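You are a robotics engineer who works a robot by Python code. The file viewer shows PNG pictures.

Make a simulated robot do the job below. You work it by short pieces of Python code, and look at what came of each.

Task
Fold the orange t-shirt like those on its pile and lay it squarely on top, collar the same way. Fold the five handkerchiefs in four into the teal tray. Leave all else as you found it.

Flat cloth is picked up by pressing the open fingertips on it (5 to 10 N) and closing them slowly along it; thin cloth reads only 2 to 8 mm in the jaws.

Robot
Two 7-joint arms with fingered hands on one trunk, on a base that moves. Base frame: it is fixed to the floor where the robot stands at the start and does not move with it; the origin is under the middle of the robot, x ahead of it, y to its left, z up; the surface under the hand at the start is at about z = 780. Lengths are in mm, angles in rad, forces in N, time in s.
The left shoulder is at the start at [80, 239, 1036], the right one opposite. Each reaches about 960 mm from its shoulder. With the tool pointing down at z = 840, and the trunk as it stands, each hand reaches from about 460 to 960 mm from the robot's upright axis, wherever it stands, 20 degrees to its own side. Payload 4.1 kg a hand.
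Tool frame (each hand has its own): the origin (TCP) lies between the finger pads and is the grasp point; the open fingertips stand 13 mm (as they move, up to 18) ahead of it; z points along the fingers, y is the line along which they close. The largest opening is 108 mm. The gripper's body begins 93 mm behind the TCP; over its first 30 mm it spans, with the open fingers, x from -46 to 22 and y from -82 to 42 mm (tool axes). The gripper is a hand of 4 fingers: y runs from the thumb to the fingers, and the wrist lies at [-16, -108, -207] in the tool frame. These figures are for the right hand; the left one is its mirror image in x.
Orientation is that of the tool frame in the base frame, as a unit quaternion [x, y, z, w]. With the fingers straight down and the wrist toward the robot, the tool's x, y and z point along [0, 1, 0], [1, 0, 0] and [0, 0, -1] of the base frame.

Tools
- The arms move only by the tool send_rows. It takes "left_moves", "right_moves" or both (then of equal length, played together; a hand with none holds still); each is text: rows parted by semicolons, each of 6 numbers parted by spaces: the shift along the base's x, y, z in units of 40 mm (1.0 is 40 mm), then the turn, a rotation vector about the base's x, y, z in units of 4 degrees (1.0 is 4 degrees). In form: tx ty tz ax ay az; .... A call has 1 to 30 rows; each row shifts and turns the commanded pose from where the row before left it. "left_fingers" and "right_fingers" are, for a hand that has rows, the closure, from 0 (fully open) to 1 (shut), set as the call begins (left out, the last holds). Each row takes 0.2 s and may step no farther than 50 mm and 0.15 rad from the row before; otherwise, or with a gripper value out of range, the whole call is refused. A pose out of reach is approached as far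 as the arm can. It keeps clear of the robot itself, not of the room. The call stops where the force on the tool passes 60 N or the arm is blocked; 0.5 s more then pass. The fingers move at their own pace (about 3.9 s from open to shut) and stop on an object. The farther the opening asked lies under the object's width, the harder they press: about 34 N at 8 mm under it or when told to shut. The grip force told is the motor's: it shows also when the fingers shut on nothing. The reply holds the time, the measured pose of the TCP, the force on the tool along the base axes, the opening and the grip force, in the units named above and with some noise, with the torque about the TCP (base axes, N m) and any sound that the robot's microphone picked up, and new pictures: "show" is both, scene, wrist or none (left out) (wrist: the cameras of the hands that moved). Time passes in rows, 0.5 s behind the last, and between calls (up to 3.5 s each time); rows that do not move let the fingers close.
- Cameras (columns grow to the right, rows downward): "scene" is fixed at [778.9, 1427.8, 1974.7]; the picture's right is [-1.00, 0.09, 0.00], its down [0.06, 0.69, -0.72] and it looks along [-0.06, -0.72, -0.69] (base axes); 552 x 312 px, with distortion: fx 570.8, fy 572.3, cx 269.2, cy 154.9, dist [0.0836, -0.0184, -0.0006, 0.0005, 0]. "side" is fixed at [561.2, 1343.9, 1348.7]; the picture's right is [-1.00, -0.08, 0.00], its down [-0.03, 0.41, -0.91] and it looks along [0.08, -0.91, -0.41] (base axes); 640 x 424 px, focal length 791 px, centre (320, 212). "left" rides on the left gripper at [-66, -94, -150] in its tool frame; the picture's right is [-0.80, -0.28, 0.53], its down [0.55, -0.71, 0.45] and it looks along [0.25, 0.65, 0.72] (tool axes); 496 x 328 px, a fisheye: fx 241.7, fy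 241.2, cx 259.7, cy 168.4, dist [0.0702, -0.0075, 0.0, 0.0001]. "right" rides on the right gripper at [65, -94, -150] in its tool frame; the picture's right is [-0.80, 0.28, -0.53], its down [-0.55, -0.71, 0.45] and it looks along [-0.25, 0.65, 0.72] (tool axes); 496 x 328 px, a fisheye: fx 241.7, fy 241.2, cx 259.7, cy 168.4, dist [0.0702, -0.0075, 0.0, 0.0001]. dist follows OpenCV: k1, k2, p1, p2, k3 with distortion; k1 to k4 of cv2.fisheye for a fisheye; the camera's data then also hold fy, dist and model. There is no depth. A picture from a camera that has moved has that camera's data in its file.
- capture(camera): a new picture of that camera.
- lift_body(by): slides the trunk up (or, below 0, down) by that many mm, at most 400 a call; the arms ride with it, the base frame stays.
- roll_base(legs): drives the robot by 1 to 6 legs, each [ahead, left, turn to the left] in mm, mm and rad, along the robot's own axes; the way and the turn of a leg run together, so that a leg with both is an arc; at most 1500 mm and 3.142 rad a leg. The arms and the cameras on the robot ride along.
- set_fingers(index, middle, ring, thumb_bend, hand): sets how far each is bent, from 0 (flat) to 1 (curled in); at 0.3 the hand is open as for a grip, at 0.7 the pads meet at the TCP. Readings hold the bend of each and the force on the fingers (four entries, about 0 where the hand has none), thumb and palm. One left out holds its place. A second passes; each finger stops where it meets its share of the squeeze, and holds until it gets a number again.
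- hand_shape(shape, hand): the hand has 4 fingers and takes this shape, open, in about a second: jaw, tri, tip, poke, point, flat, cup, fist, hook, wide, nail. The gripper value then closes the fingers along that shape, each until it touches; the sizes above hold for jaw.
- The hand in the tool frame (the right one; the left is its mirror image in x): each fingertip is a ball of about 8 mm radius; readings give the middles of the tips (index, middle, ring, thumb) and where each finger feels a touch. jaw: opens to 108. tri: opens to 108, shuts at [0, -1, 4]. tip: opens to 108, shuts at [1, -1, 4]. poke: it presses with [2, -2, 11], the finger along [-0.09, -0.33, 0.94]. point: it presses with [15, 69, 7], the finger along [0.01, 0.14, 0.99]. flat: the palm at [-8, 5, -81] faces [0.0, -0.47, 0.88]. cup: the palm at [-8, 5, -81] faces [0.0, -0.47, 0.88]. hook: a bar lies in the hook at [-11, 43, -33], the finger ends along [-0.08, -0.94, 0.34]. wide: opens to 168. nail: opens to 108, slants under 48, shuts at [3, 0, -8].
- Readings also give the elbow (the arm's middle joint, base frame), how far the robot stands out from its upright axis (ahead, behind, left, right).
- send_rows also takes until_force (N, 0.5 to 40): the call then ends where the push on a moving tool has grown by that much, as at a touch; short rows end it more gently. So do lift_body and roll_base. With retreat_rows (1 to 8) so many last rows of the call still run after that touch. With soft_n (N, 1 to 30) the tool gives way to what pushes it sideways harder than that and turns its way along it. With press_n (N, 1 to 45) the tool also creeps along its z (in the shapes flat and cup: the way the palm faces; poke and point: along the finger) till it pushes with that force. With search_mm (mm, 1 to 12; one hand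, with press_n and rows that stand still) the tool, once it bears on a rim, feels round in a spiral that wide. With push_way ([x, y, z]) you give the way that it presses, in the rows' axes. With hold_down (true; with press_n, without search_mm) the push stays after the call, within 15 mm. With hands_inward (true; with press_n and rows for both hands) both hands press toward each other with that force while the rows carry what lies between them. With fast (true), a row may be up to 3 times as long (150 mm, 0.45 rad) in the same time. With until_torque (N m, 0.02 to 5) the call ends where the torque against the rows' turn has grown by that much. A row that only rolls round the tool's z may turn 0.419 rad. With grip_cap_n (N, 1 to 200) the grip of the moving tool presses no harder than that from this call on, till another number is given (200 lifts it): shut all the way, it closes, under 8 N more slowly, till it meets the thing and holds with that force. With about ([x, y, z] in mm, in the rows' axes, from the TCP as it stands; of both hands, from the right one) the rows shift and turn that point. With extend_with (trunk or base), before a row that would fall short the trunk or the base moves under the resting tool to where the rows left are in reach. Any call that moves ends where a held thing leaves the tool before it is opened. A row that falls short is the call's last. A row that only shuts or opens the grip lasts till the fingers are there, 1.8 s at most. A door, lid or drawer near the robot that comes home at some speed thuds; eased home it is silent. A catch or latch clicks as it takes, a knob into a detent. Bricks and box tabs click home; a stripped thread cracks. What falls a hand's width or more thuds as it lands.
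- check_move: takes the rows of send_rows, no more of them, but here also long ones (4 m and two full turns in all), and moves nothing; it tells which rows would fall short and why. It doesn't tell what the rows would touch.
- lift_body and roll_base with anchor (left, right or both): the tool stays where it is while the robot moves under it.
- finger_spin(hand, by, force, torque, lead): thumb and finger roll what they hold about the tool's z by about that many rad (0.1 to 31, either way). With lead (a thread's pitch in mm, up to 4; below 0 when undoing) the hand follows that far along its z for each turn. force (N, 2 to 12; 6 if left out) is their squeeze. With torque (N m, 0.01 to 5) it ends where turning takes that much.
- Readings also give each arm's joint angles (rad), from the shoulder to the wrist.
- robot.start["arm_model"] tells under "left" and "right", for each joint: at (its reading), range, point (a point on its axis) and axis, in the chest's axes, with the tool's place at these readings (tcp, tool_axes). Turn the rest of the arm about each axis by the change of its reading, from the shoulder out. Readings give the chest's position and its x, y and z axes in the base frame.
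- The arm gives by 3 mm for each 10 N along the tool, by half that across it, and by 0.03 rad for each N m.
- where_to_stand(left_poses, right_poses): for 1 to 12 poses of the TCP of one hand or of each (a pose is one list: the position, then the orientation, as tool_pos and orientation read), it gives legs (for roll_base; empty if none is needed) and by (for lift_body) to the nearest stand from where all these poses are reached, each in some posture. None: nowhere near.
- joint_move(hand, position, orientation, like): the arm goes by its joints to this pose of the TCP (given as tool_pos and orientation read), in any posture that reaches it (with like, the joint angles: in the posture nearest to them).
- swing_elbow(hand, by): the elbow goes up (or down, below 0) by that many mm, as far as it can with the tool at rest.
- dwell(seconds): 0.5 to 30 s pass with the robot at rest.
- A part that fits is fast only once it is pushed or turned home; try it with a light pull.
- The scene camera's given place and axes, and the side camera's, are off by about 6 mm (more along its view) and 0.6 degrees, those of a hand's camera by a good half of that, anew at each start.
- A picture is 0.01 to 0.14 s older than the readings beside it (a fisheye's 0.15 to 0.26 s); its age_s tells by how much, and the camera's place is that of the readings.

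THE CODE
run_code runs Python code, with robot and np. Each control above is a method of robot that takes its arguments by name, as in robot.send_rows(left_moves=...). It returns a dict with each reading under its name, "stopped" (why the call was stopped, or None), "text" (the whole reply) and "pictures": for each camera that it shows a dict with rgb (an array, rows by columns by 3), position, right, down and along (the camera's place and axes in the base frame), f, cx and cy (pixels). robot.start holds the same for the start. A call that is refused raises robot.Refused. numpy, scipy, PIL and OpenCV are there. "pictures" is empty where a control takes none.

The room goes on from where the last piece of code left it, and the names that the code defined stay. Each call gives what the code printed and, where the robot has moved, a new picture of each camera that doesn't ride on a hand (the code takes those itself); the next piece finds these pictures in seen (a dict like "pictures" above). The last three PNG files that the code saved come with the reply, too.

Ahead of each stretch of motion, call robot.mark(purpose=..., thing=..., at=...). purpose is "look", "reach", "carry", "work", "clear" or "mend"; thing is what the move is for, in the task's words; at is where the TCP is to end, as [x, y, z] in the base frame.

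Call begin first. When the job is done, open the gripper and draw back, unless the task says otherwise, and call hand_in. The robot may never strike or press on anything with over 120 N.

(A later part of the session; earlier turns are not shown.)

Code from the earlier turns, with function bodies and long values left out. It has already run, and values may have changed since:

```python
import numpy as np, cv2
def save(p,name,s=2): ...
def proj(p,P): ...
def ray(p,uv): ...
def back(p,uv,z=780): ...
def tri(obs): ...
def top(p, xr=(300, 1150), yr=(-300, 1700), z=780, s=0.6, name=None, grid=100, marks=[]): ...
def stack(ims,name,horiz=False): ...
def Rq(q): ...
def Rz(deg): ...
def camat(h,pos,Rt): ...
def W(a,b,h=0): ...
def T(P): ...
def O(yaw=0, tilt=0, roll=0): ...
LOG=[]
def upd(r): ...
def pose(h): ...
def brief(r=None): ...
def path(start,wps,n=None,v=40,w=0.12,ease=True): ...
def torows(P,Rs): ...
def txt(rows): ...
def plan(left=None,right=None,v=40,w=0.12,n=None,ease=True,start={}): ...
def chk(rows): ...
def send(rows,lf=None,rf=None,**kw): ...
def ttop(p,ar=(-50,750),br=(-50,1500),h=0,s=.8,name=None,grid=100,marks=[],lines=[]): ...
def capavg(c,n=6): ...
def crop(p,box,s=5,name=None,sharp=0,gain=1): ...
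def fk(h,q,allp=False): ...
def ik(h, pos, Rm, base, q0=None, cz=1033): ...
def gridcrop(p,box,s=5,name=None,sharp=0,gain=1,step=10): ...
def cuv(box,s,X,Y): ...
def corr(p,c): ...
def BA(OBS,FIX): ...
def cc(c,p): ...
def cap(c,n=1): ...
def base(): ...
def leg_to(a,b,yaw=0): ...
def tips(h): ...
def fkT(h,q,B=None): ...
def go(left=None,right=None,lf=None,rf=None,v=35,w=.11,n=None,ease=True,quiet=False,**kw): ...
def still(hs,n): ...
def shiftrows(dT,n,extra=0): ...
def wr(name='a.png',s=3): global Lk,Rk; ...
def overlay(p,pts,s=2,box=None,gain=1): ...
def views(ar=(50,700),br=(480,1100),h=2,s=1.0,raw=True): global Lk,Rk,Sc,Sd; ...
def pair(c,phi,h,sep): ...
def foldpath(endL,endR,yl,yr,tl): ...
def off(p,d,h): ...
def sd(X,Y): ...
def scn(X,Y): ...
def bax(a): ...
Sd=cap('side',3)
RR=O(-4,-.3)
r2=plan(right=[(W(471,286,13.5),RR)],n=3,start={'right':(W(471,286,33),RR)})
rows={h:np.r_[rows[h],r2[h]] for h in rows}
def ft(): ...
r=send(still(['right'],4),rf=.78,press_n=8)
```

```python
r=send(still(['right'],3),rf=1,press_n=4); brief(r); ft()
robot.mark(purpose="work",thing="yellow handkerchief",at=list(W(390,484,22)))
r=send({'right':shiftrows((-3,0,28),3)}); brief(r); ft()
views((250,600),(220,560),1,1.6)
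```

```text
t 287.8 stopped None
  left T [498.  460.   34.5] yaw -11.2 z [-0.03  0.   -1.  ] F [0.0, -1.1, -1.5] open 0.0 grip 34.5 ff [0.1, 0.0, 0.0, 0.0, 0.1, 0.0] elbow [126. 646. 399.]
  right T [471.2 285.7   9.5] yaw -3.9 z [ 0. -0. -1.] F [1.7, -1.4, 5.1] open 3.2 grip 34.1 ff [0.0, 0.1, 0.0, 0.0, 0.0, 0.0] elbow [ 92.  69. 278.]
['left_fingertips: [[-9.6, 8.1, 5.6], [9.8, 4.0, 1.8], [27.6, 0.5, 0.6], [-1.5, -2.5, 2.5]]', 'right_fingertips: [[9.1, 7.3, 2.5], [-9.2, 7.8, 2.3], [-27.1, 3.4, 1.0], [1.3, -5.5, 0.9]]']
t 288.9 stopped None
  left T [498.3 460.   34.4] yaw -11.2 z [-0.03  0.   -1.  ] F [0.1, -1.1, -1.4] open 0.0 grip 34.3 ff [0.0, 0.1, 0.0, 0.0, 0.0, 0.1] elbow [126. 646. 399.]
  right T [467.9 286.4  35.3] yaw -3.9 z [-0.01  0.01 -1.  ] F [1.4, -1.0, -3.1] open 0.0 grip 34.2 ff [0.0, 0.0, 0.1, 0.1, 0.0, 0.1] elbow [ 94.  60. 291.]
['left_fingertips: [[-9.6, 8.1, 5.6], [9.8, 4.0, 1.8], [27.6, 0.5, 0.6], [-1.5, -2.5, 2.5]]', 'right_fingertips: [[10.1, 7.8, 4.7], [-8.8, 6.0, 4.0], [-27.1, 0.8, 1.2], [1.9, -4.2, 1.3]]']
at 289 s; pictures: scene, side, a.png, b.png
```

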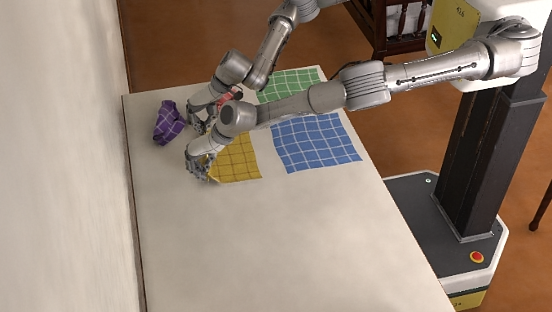

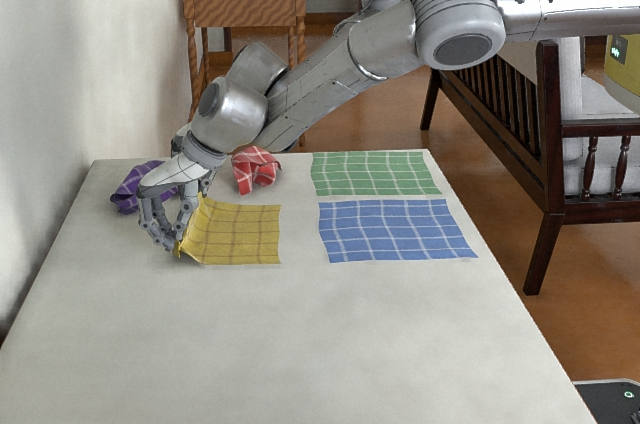

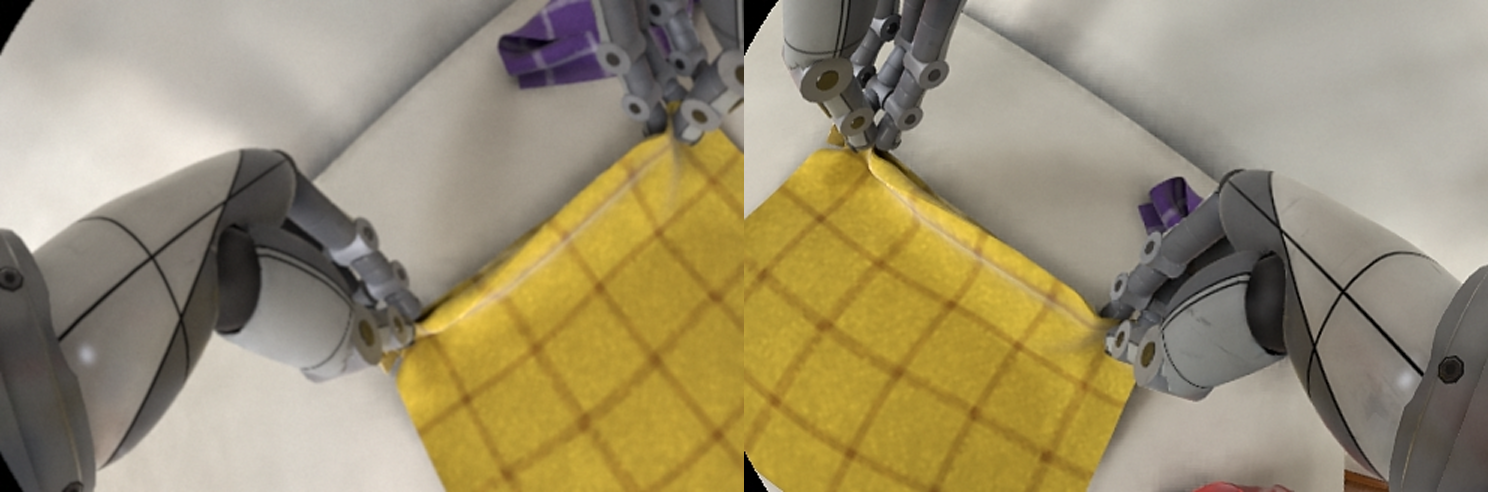

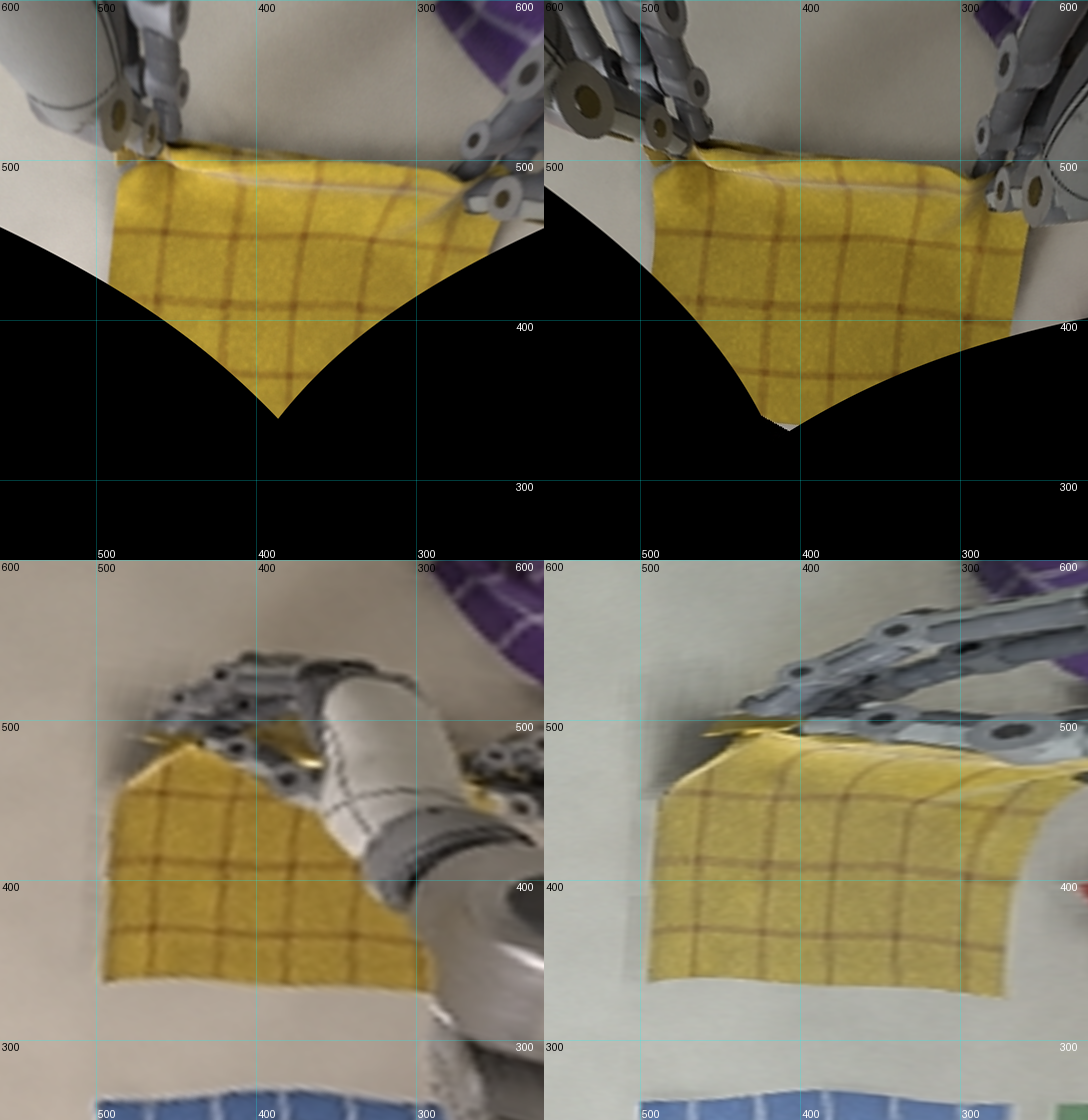

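```python
L=[(W(470,464,62),O(-10,3)),(W(428,470,56),O(-10,10)),(W(394,473,27),O(-10,16))]
R=[(W(455,289,56),O(0,3)),(W(428,294,50),O(3,10)),(W(399,297,27),O(5,16))]
go(L,R,v=20)
views((250,600),(220,560),3,1.6)
crop(Sd,(150,150,350,290),6,'c.png')
```

```text
8 rows
t 295.4 stopped None
  left T [393.5 473.4  26.7] yaw -10.0 z [ 0.27 -0.05 -0.96] F [-0.6, -0.3, -0.4] open 0.0 grip 33.7 ff [0.0, 0.0, 0.0, 0.0, 0.1, 0.0] elbow [ 93. 777. 365.]
  right T [398.4 296.5  26.1] yaw 5.2 z [ 0.27  0.02 -0.96] F [1.1, -0.6, -1.6] open 0.0 grip 33.9 ff [0.0, 0.0, 0.0, 0.1, 0.0, 0.1] elbow [ 47. -12. 244.]
at 296 s; pictures: scene, side, a.png, b.png, c.png
```

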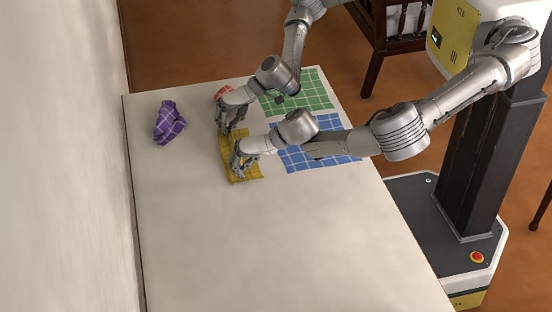

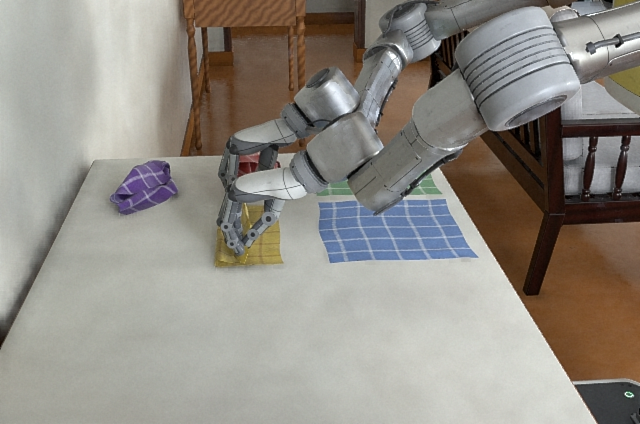

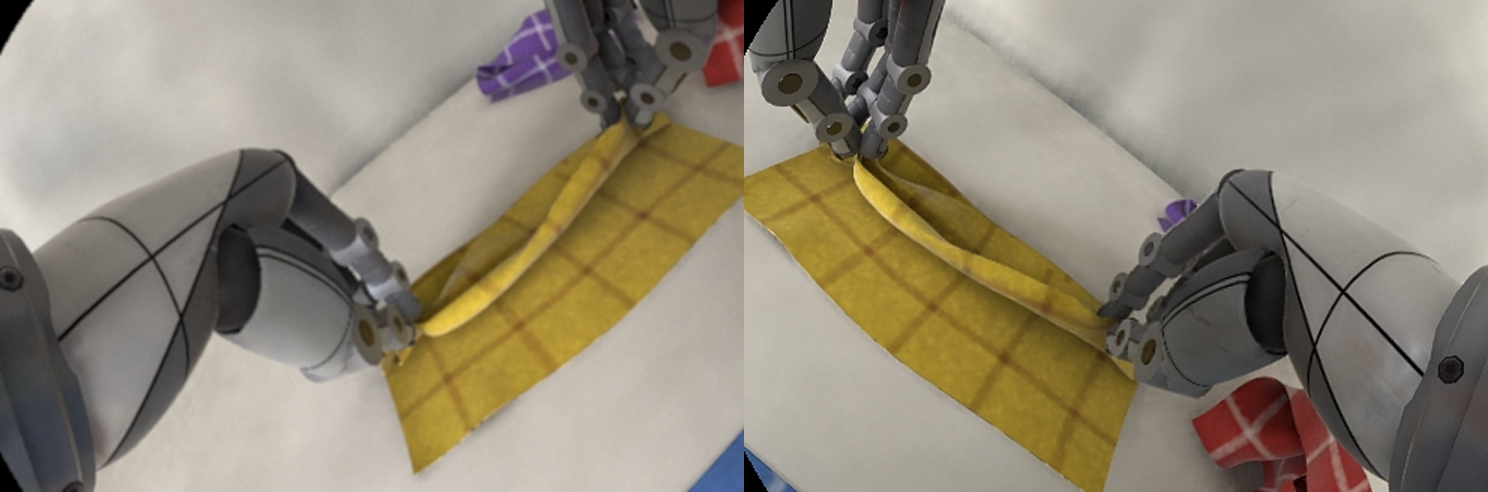

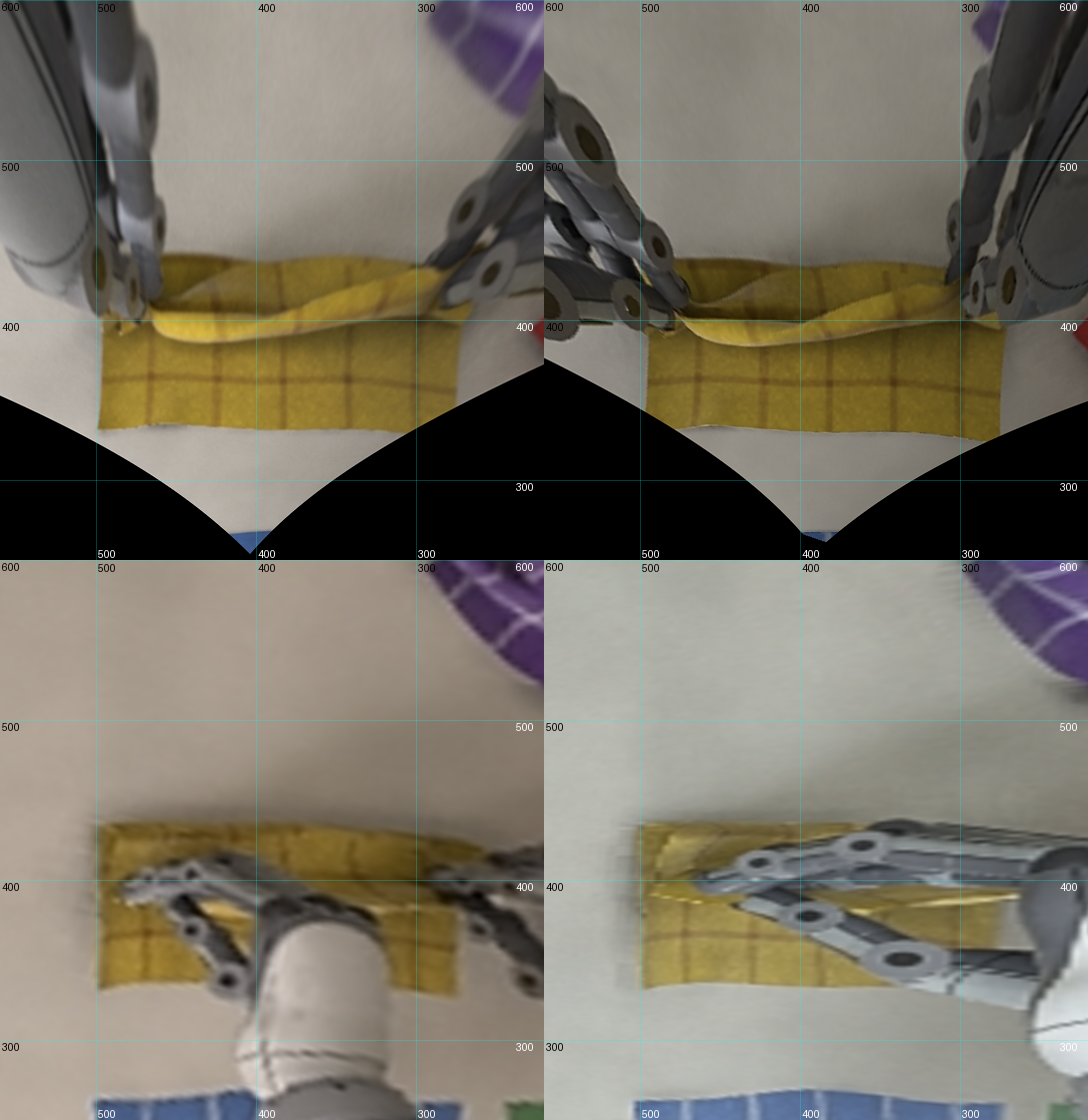

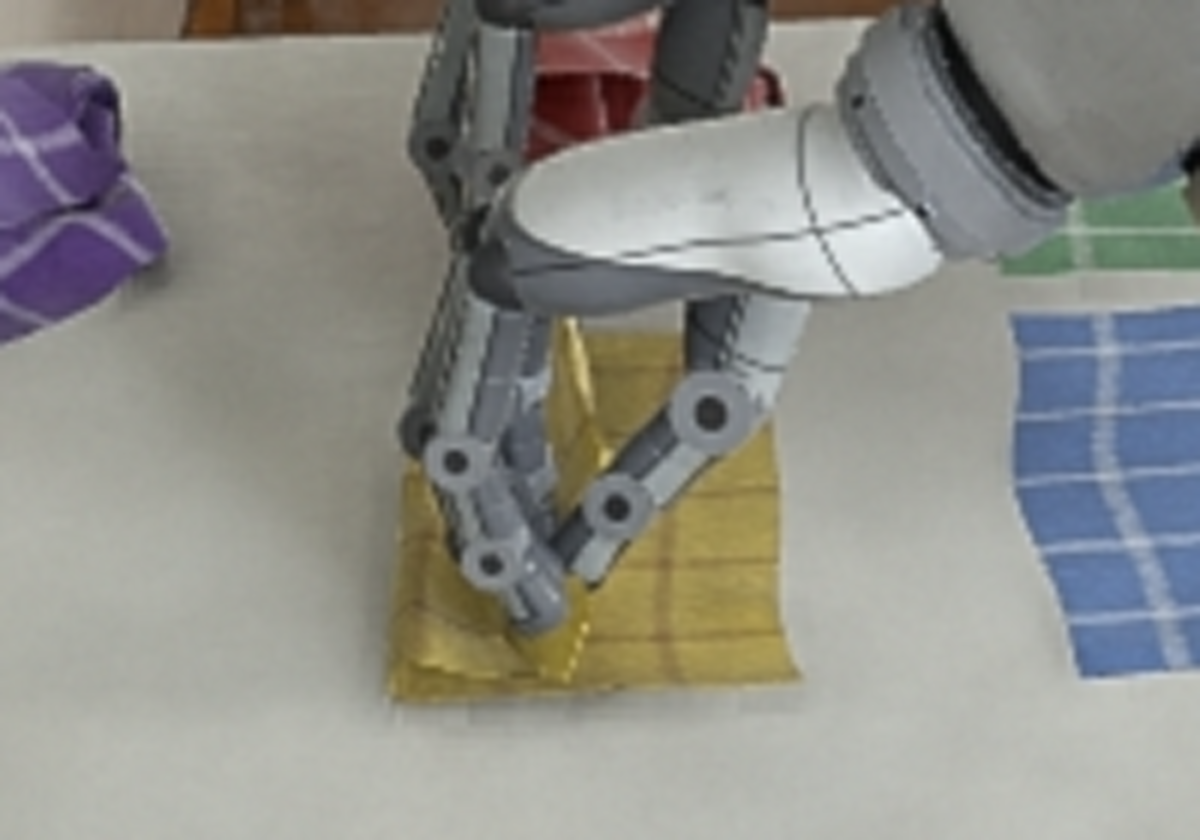

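```python
robot.mark(purpose="clear",thing="yellow handkerchief",at=list(W(300,475,22)))
L=[(W(372,474,22),O(-10,4)),(W(305,477,21),O(-10,-4))]
R=[(W(374,298,21),O(5,4)),(W(303,301,20),O(5,-4))]
rows=plan(L,R,n=9,ease=False); rows={h:np.r_[np.zeros((2,6)),x] for h,x in rows.items()}
c=chk(rows); print(c[:40])
r=send(rows,lf=.6,rf=.6); brief(r)
views((250,600),(220,560),3,1.6)
crop(Sd,(150,150,350,290),6,'c.png')
```

```text
every row is in reach
left fingertips at
t 299.0 stopped None
  left T [305.  476.4  21.6] yaw -9.9 z [-0.07  0.01 -1.  ] F [1.2, 2.1, -1.1] open 44.5 grip 0.0 ff [0.0, 0.0, 0.1, 0.0, 0.0, 0.0] elbow [ 98. 766. 432.]
  right T [303.3 300.9  19.7] yaw 4.5 z [-0.06 -0.   -1.  ] F [0.5, -2.2, -1.2] open 45.0 grip 0.1 ff [0.1, 0.0, 0.0, 0.0, 0.1, 0.0] elbow [ 54. -25. 276.]
at 299 s; pictures: scene, side, a.png, b.png, c.png
```

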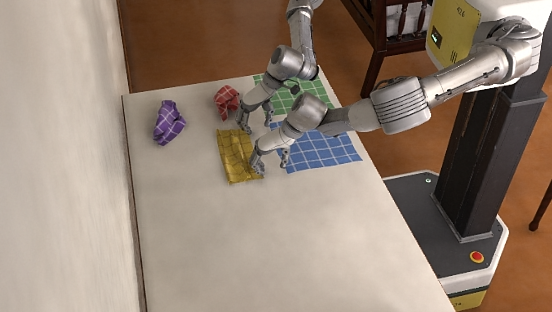

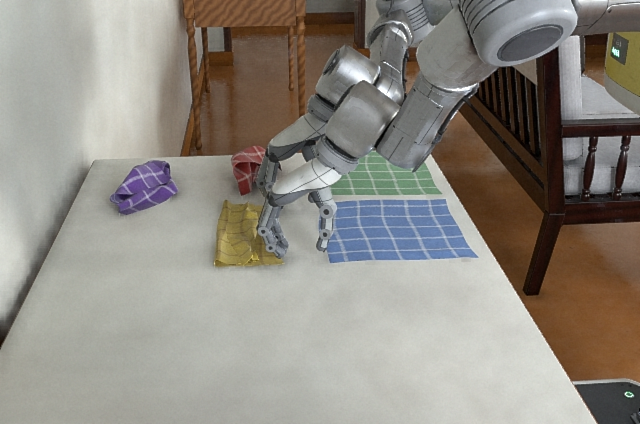

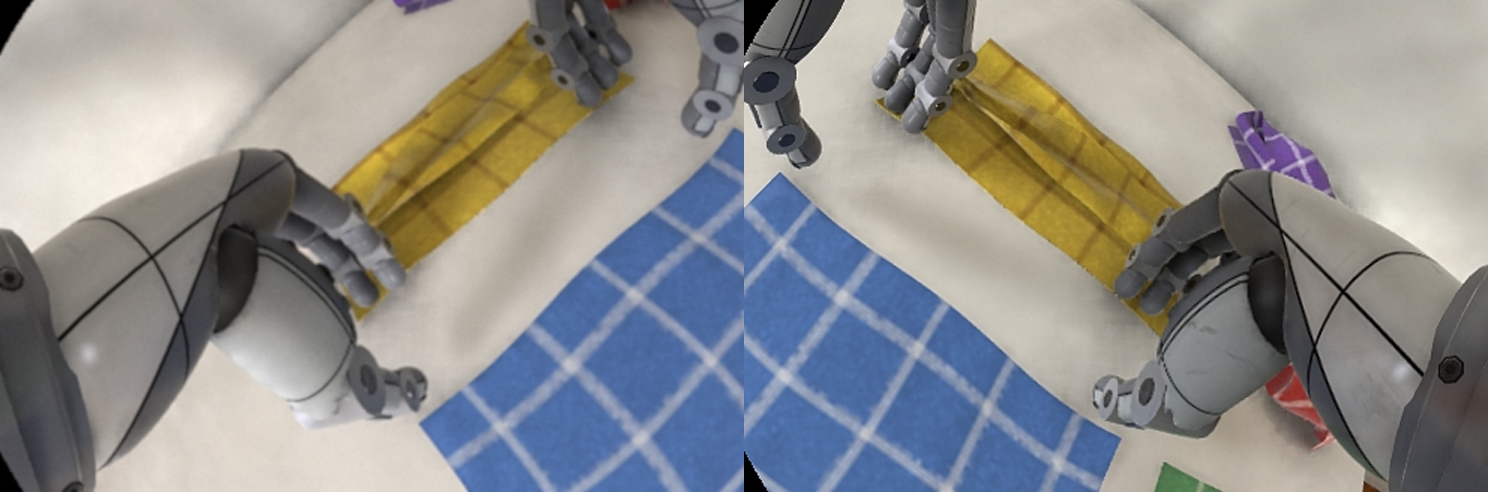

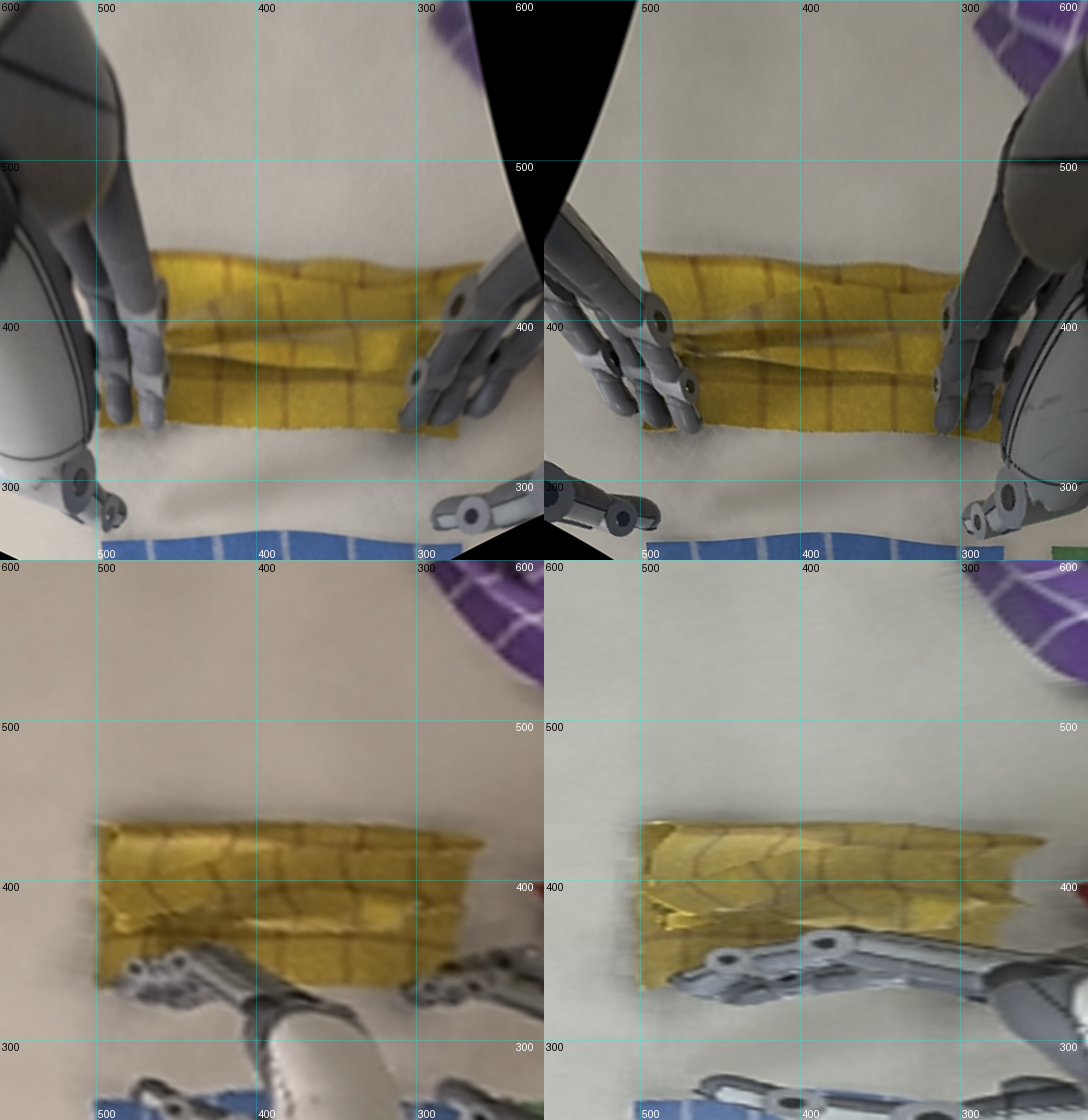

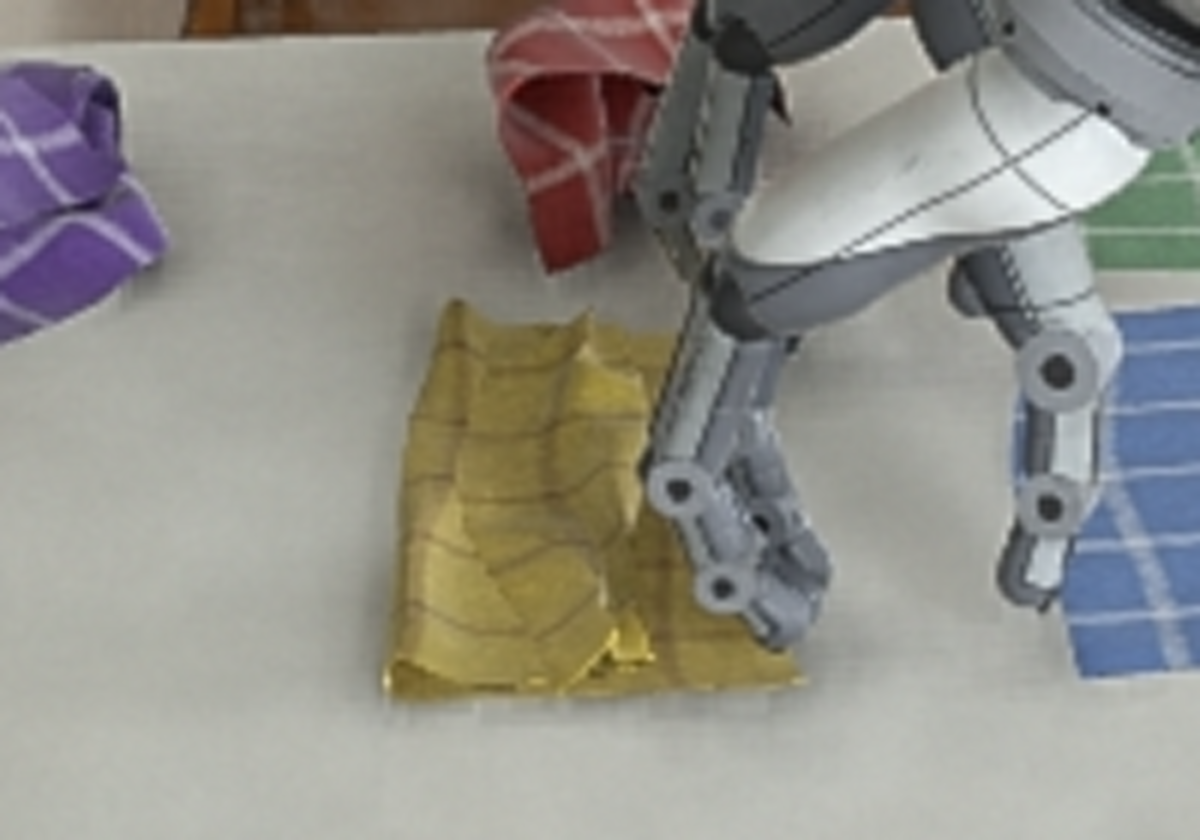

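```python
robot.mark(purpose="mend",thing="yellow handkerchief",at=list(W(418,430,14)))
RL=O(-12,-.5);RR=O(8,-.5)
go(left=[(W(318,474,50),O(-10,-3)),(W(385,455,62),RL),(W(412,440,50),RL)],right=[(W(316,301,50),O(5,-3)),(W(385,300,62),RR),(W(410,298,50),RR)],lf=.88,rf=.88,v=25)
Lk=cap('left',4);Rk=cap('right',4);Sd=cap('side',4);Sc=cap('scene',4)
stack([ttop(p,(310,470),(240,530),4,4,grid=20) for p in (Lk,Rk)],'b.png')
stack([crop(Lk,(220,60,480,320),3),crop(Rk,(30,60,290,320),3,gain=1.3)],'a.png',True)
```

```text
7 rows
t 300.9 stopped None
  left T [411.9 440.5  49.9] yaw -11.9 z [-0.01  0.   -1.  ] F [0.1, -0.8, 0.1] open 11.8 grip 0.1 ff [0.0, 0.0, 0.0, 0.0, 0.0, 0.1] elbow [117. 705. 436.]
  right T [410.3 298.1  50.4] yaw 8.2 z [-0.01 -0.   -1.  ] F [1.6, -0.4, -2.0] open 13.2 grip 0.1 ff [0.0, 0.0, 0.0, 0.0, 0.0, 0.1] elbow [ 80.  10. 302.]
at 301 s; pictures: scene, side, b.png, a.png
```

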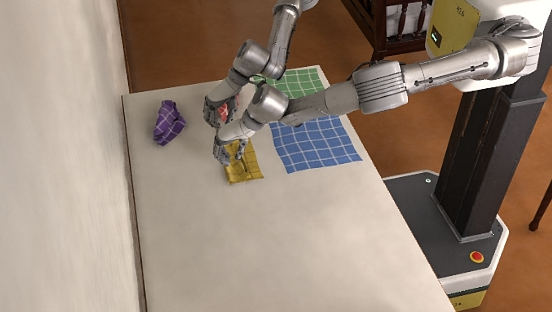

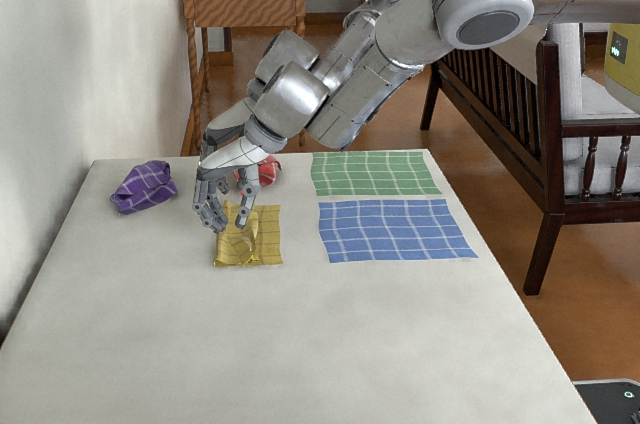

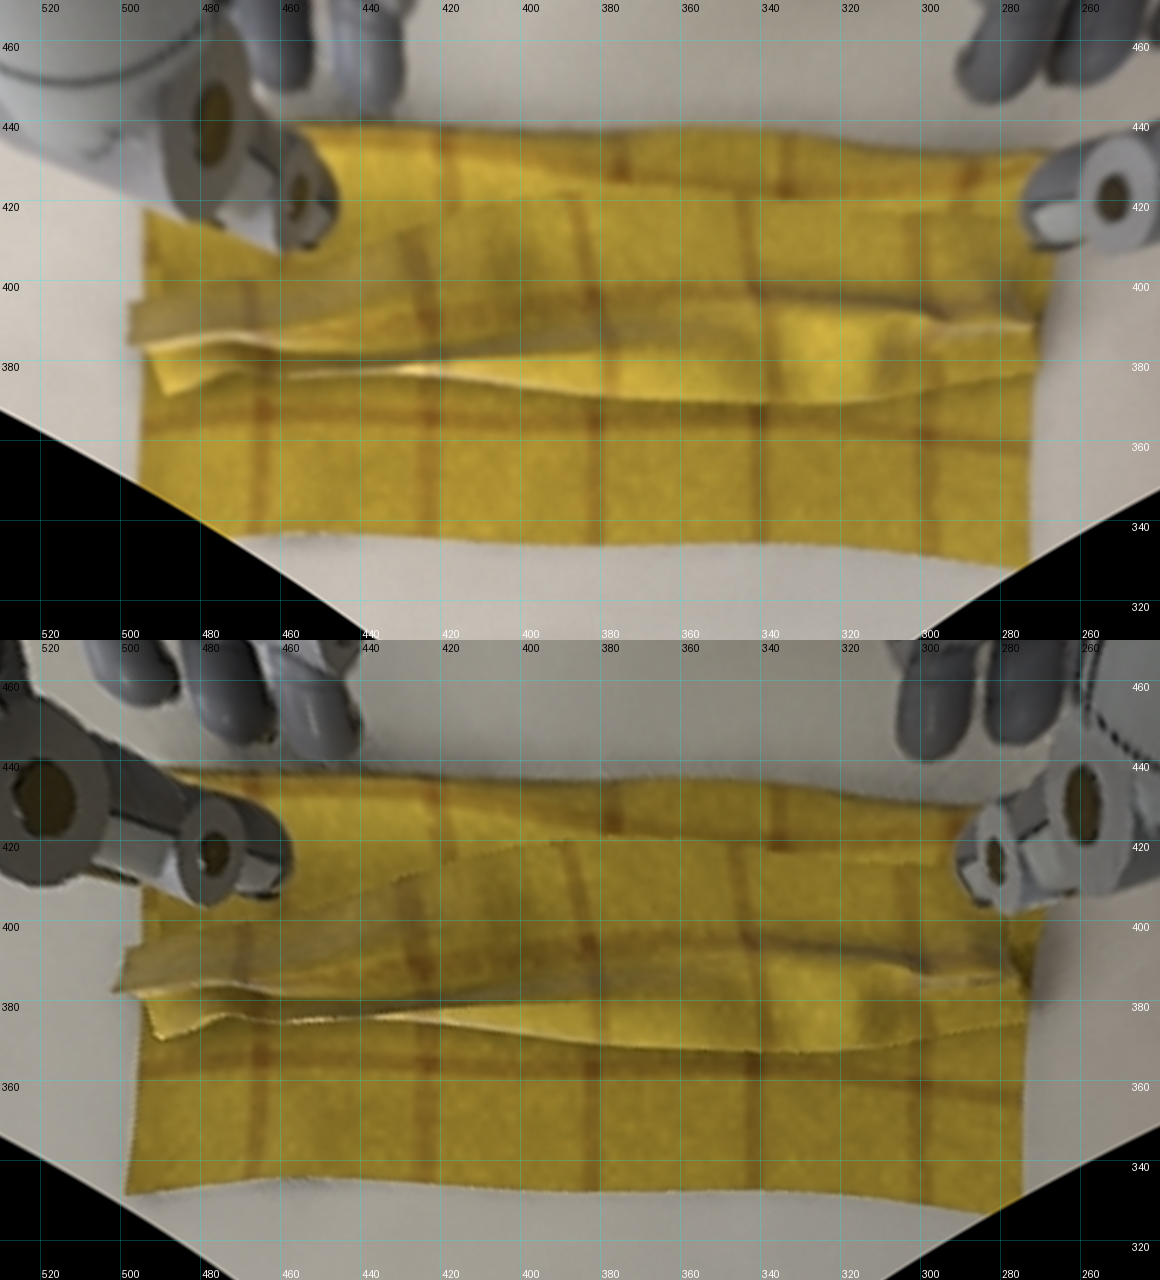

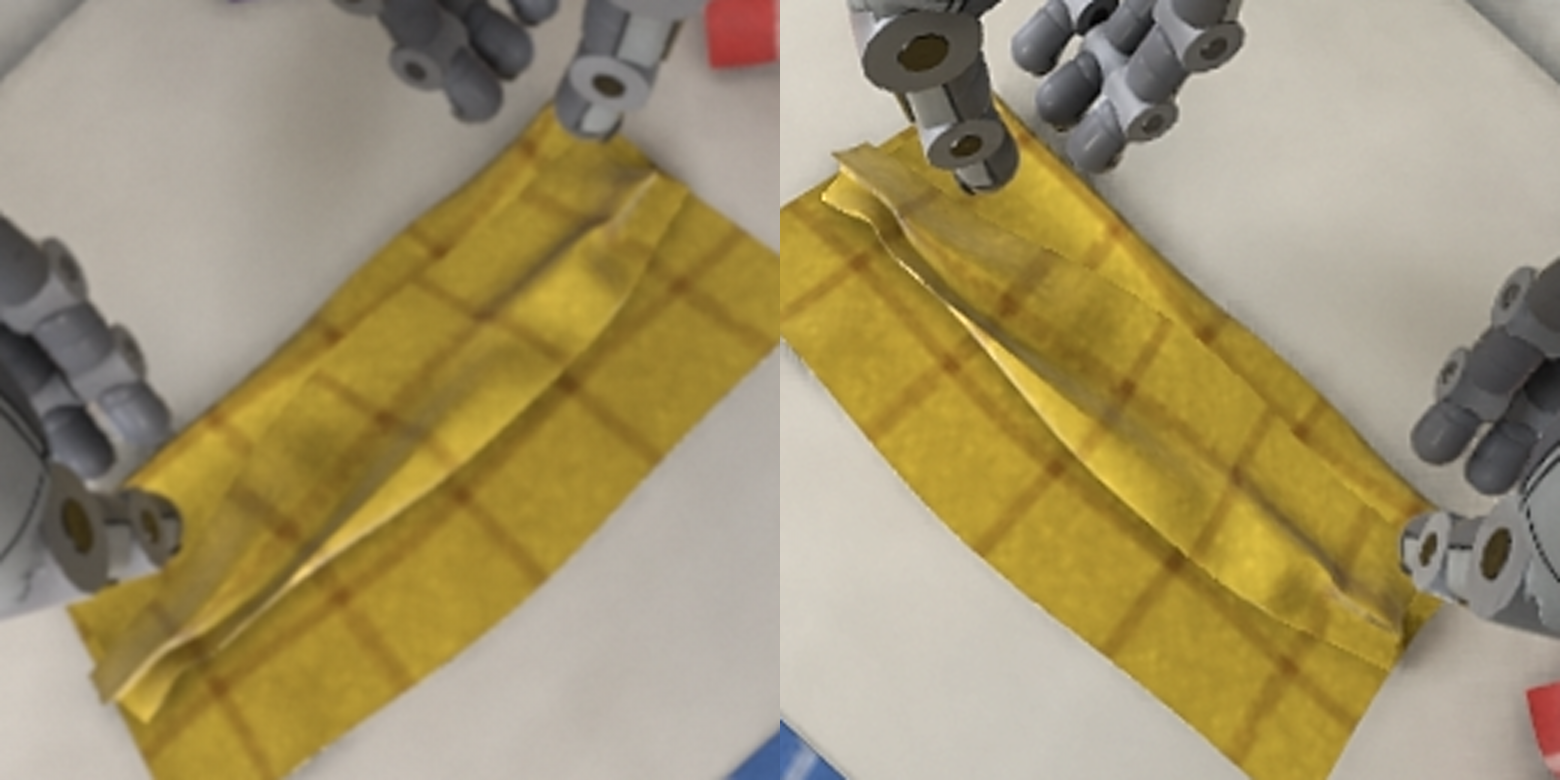

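```python
RL=O(-8,-.5);RR=O(4,-.5)
go(left=[(W(411,441,30),RL),(W(411,441,16),RL)],right=[(W(412,292,30),RR),(W(412,292,15),RR)],v=15)
r=send(still(['left','right'],3),press_n=5); brief(r); ft()
wr('b.png')
rows={'left':shiftrows((-16.3,2.3,0),6),'right':shiftrows((-16.4,-1.1,0),6)}
r=send(rows,lf=.58,rf=.58,press_n=5); brief(r); ft()
wr('a.png')
```

```text
3 rows
t 302.1 stopped None
  left T [411.  440.1  15.7] yaw -8.1 z [-0. -0. -1.] F [1.4, 0.8, 0.8] open 11.8 grip 0.1 ff [0.0, 0.0, 0.0, 0.0, 0.1, 0.0] elbow [119. 701. 403.]
  right T [411.3 292.3  15.3] yaw 4.3 z [-0.01  0.   -1.  ] F [2.0, 1.0, -1.8] open 13.5 grip 0.0 ff [0.0, 0.0, 0.0, 0.0, 0.0, 0.0] elbow [ 75.  18. 278.]
t 303.1 stopped None
  left T [410.7 440.5  12.7] yaw -8.1 z [-0. -0. -1.] F [1.2, 1.0, 1.1] open 12.5 grip 0.0 ff [0.1, 0.0, 0.1, 0.0, 0.0, 0.0] elbow [119. 701. 399.]
  right T [411.3 292.1  10.9] yaw 4.4 z [-0.01  0.   -1.  ] F [0.8, 1.1, 5.4] open 13.8 grip 0.1 ff [0.0, 0.0, 0.0, 0.0, 0.0, 0.1] elbow [ 74.  19. 275.]
['left_fingertips: [[-7.7, 13.9, 3.4], [9.8, 14.3, 4.2], [27.4, 14.9, -0.2], [0.0, -15.4, 2.9]]', 'right_fingertips: [[7.5, 13.3, 4.5], [-9.5, 14.0, 4.0], [-26.8, 15.4, -0.5], [0.4, -14.7, 2.5]]']
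t 304.8 stopped None
  left T [395.2 442.6  10.2] yaw -8.1 z [-0. -0. -1.] F [2.1, -0.3, 2.5] open 25.2 grip 7.0 ff [0.1, 0.1, 0.1, 0.1, 0.1, 0.0] elbow [116. 713. 398.]
  right T [395.5 291.5   7.3] yaw 4.4 z [-0.01  0.   -1.  ] F [3.3, 0.5, 2.2] open 24.0 grip 6.5 ff [1.4, 1.0, 0.1, 0.0, 0.0, 0.0] elbow [ 68.   9. 270.]
['left_fingertips: [[-7.0, 14.7, 2.7], [9.8, 19.6, 2.1], [26.7, 21.3, -0.4], [-2.8, -0.2, -3.4]]', 'right_fingertips: [[7.8, 12.7, 1.9], [-9.3, 16.7, 2.2], [-27.3, 18.0, -0.6], [2.0, -3.5, -2.0]]', 'right_touch: [[10.9, 10.8, 9.7], [-14.1, 13.6, 9.8], -, -]']
at 305 s; pictures: scene, side, b.png, a.png
```

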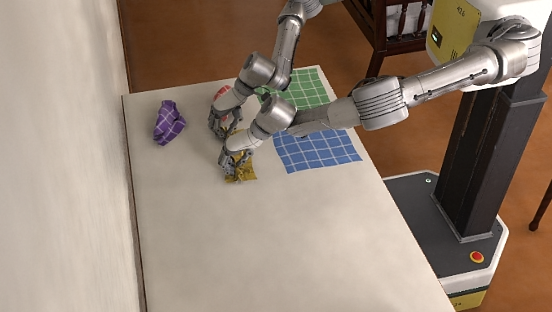

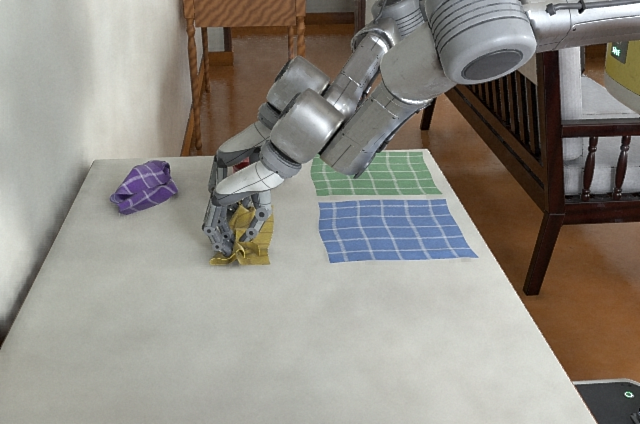

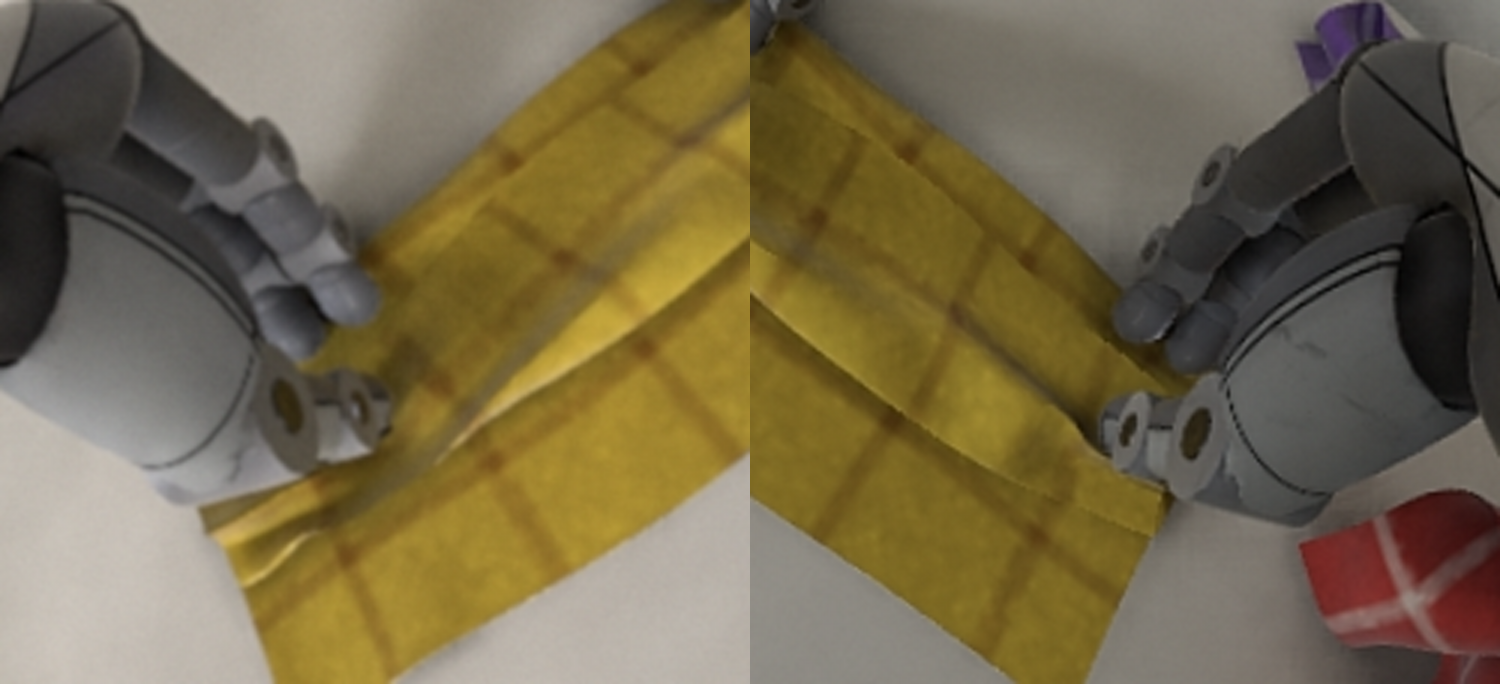

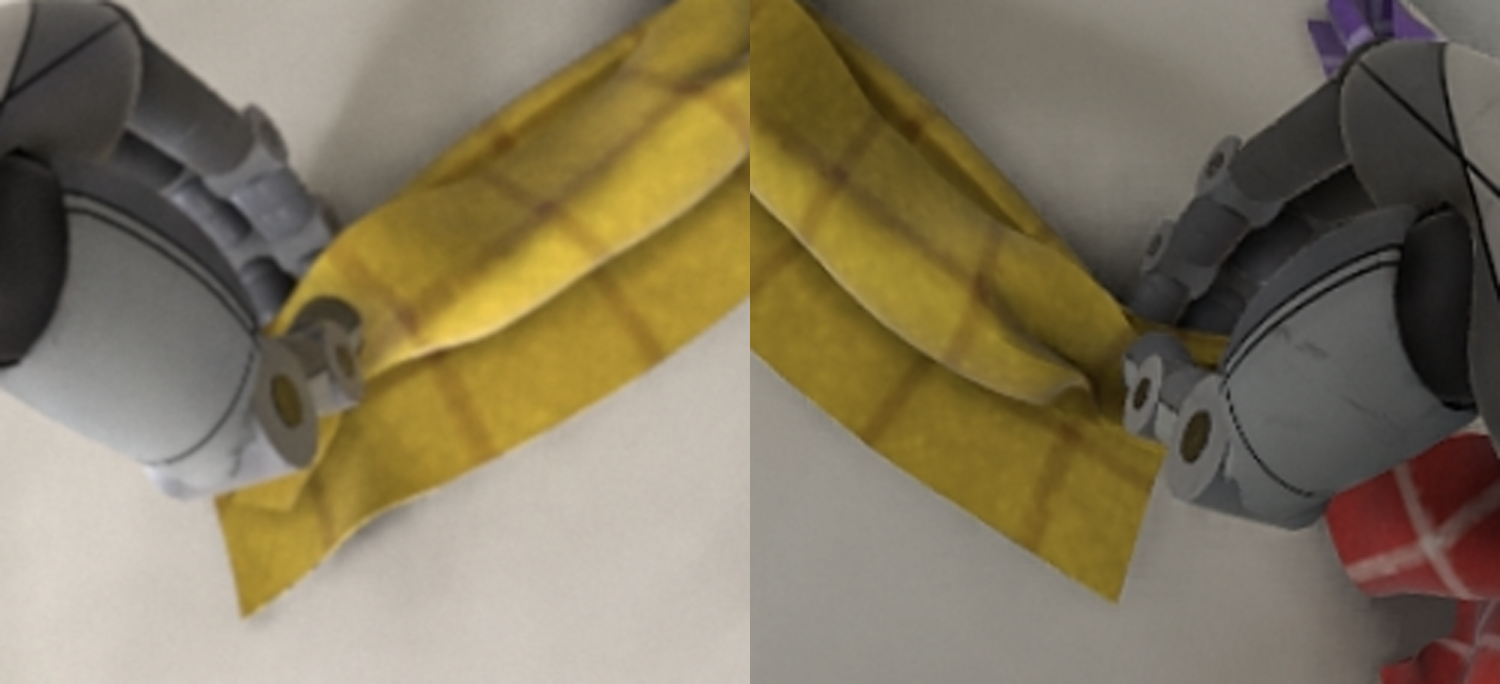

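```python
r=send({h:np.r_[shiftrows((0,0,8),3),shiftrows((0,0,36),3)] for h in('left','right')}); brief(r); ft()
Lk=cap('left',4);Rk=cap('right',4);Sd=cap('side',4);Sc=cap('scene',4)
stack([ttop(p,(310,470),(240,530),4,4,grid=20) for p in (Lk,Rk)],'b.png')
stack([crop(Lk,(220,60,480,320),3),crop(Rk,(30,60,290,320),3,gain=1.3)],'a.png',True)
crop(Sd,(180,170,320,290),8,'c.png')
```

```text
t 307.4 stopped None
  left T [395.  443.1  52.5] yaw -8.1 z [-0. -0. -1.] F [0.5, 1.0, -1.8] open 45.0 grip 0.1 ff [0.1, 0.0, 0.0, 0.0, 0.1, 0.0] elbow [114. 718. 433.]
  right T [395.2 290.7  50.3] yaw 4.3 z [-0.01  0.   -1.  ] F [1.5, 0.1, -1.4] open 45.5 grip 0.1 ff [0.1, 0.0, 0.0, 0.0, 0.1, 0.0] elbow [ 72.   1. 292.]
['left_fingertips: [[-9.2, 29.6, 4.1], [10.1, 30.7, 3.5], [27.3, 31.7, 0.3], [2.8, -30.8, 2.7]]', 'right_fingertips: [[7.7, 29.6, 4.8], [-10.2, 30.6, 4.2], [-27.5, 30.3, -0.7], [-3.2, -31.5, 2.8]]']
at 307 s; pictures: scene, side, b.png, a.png, c.png
```

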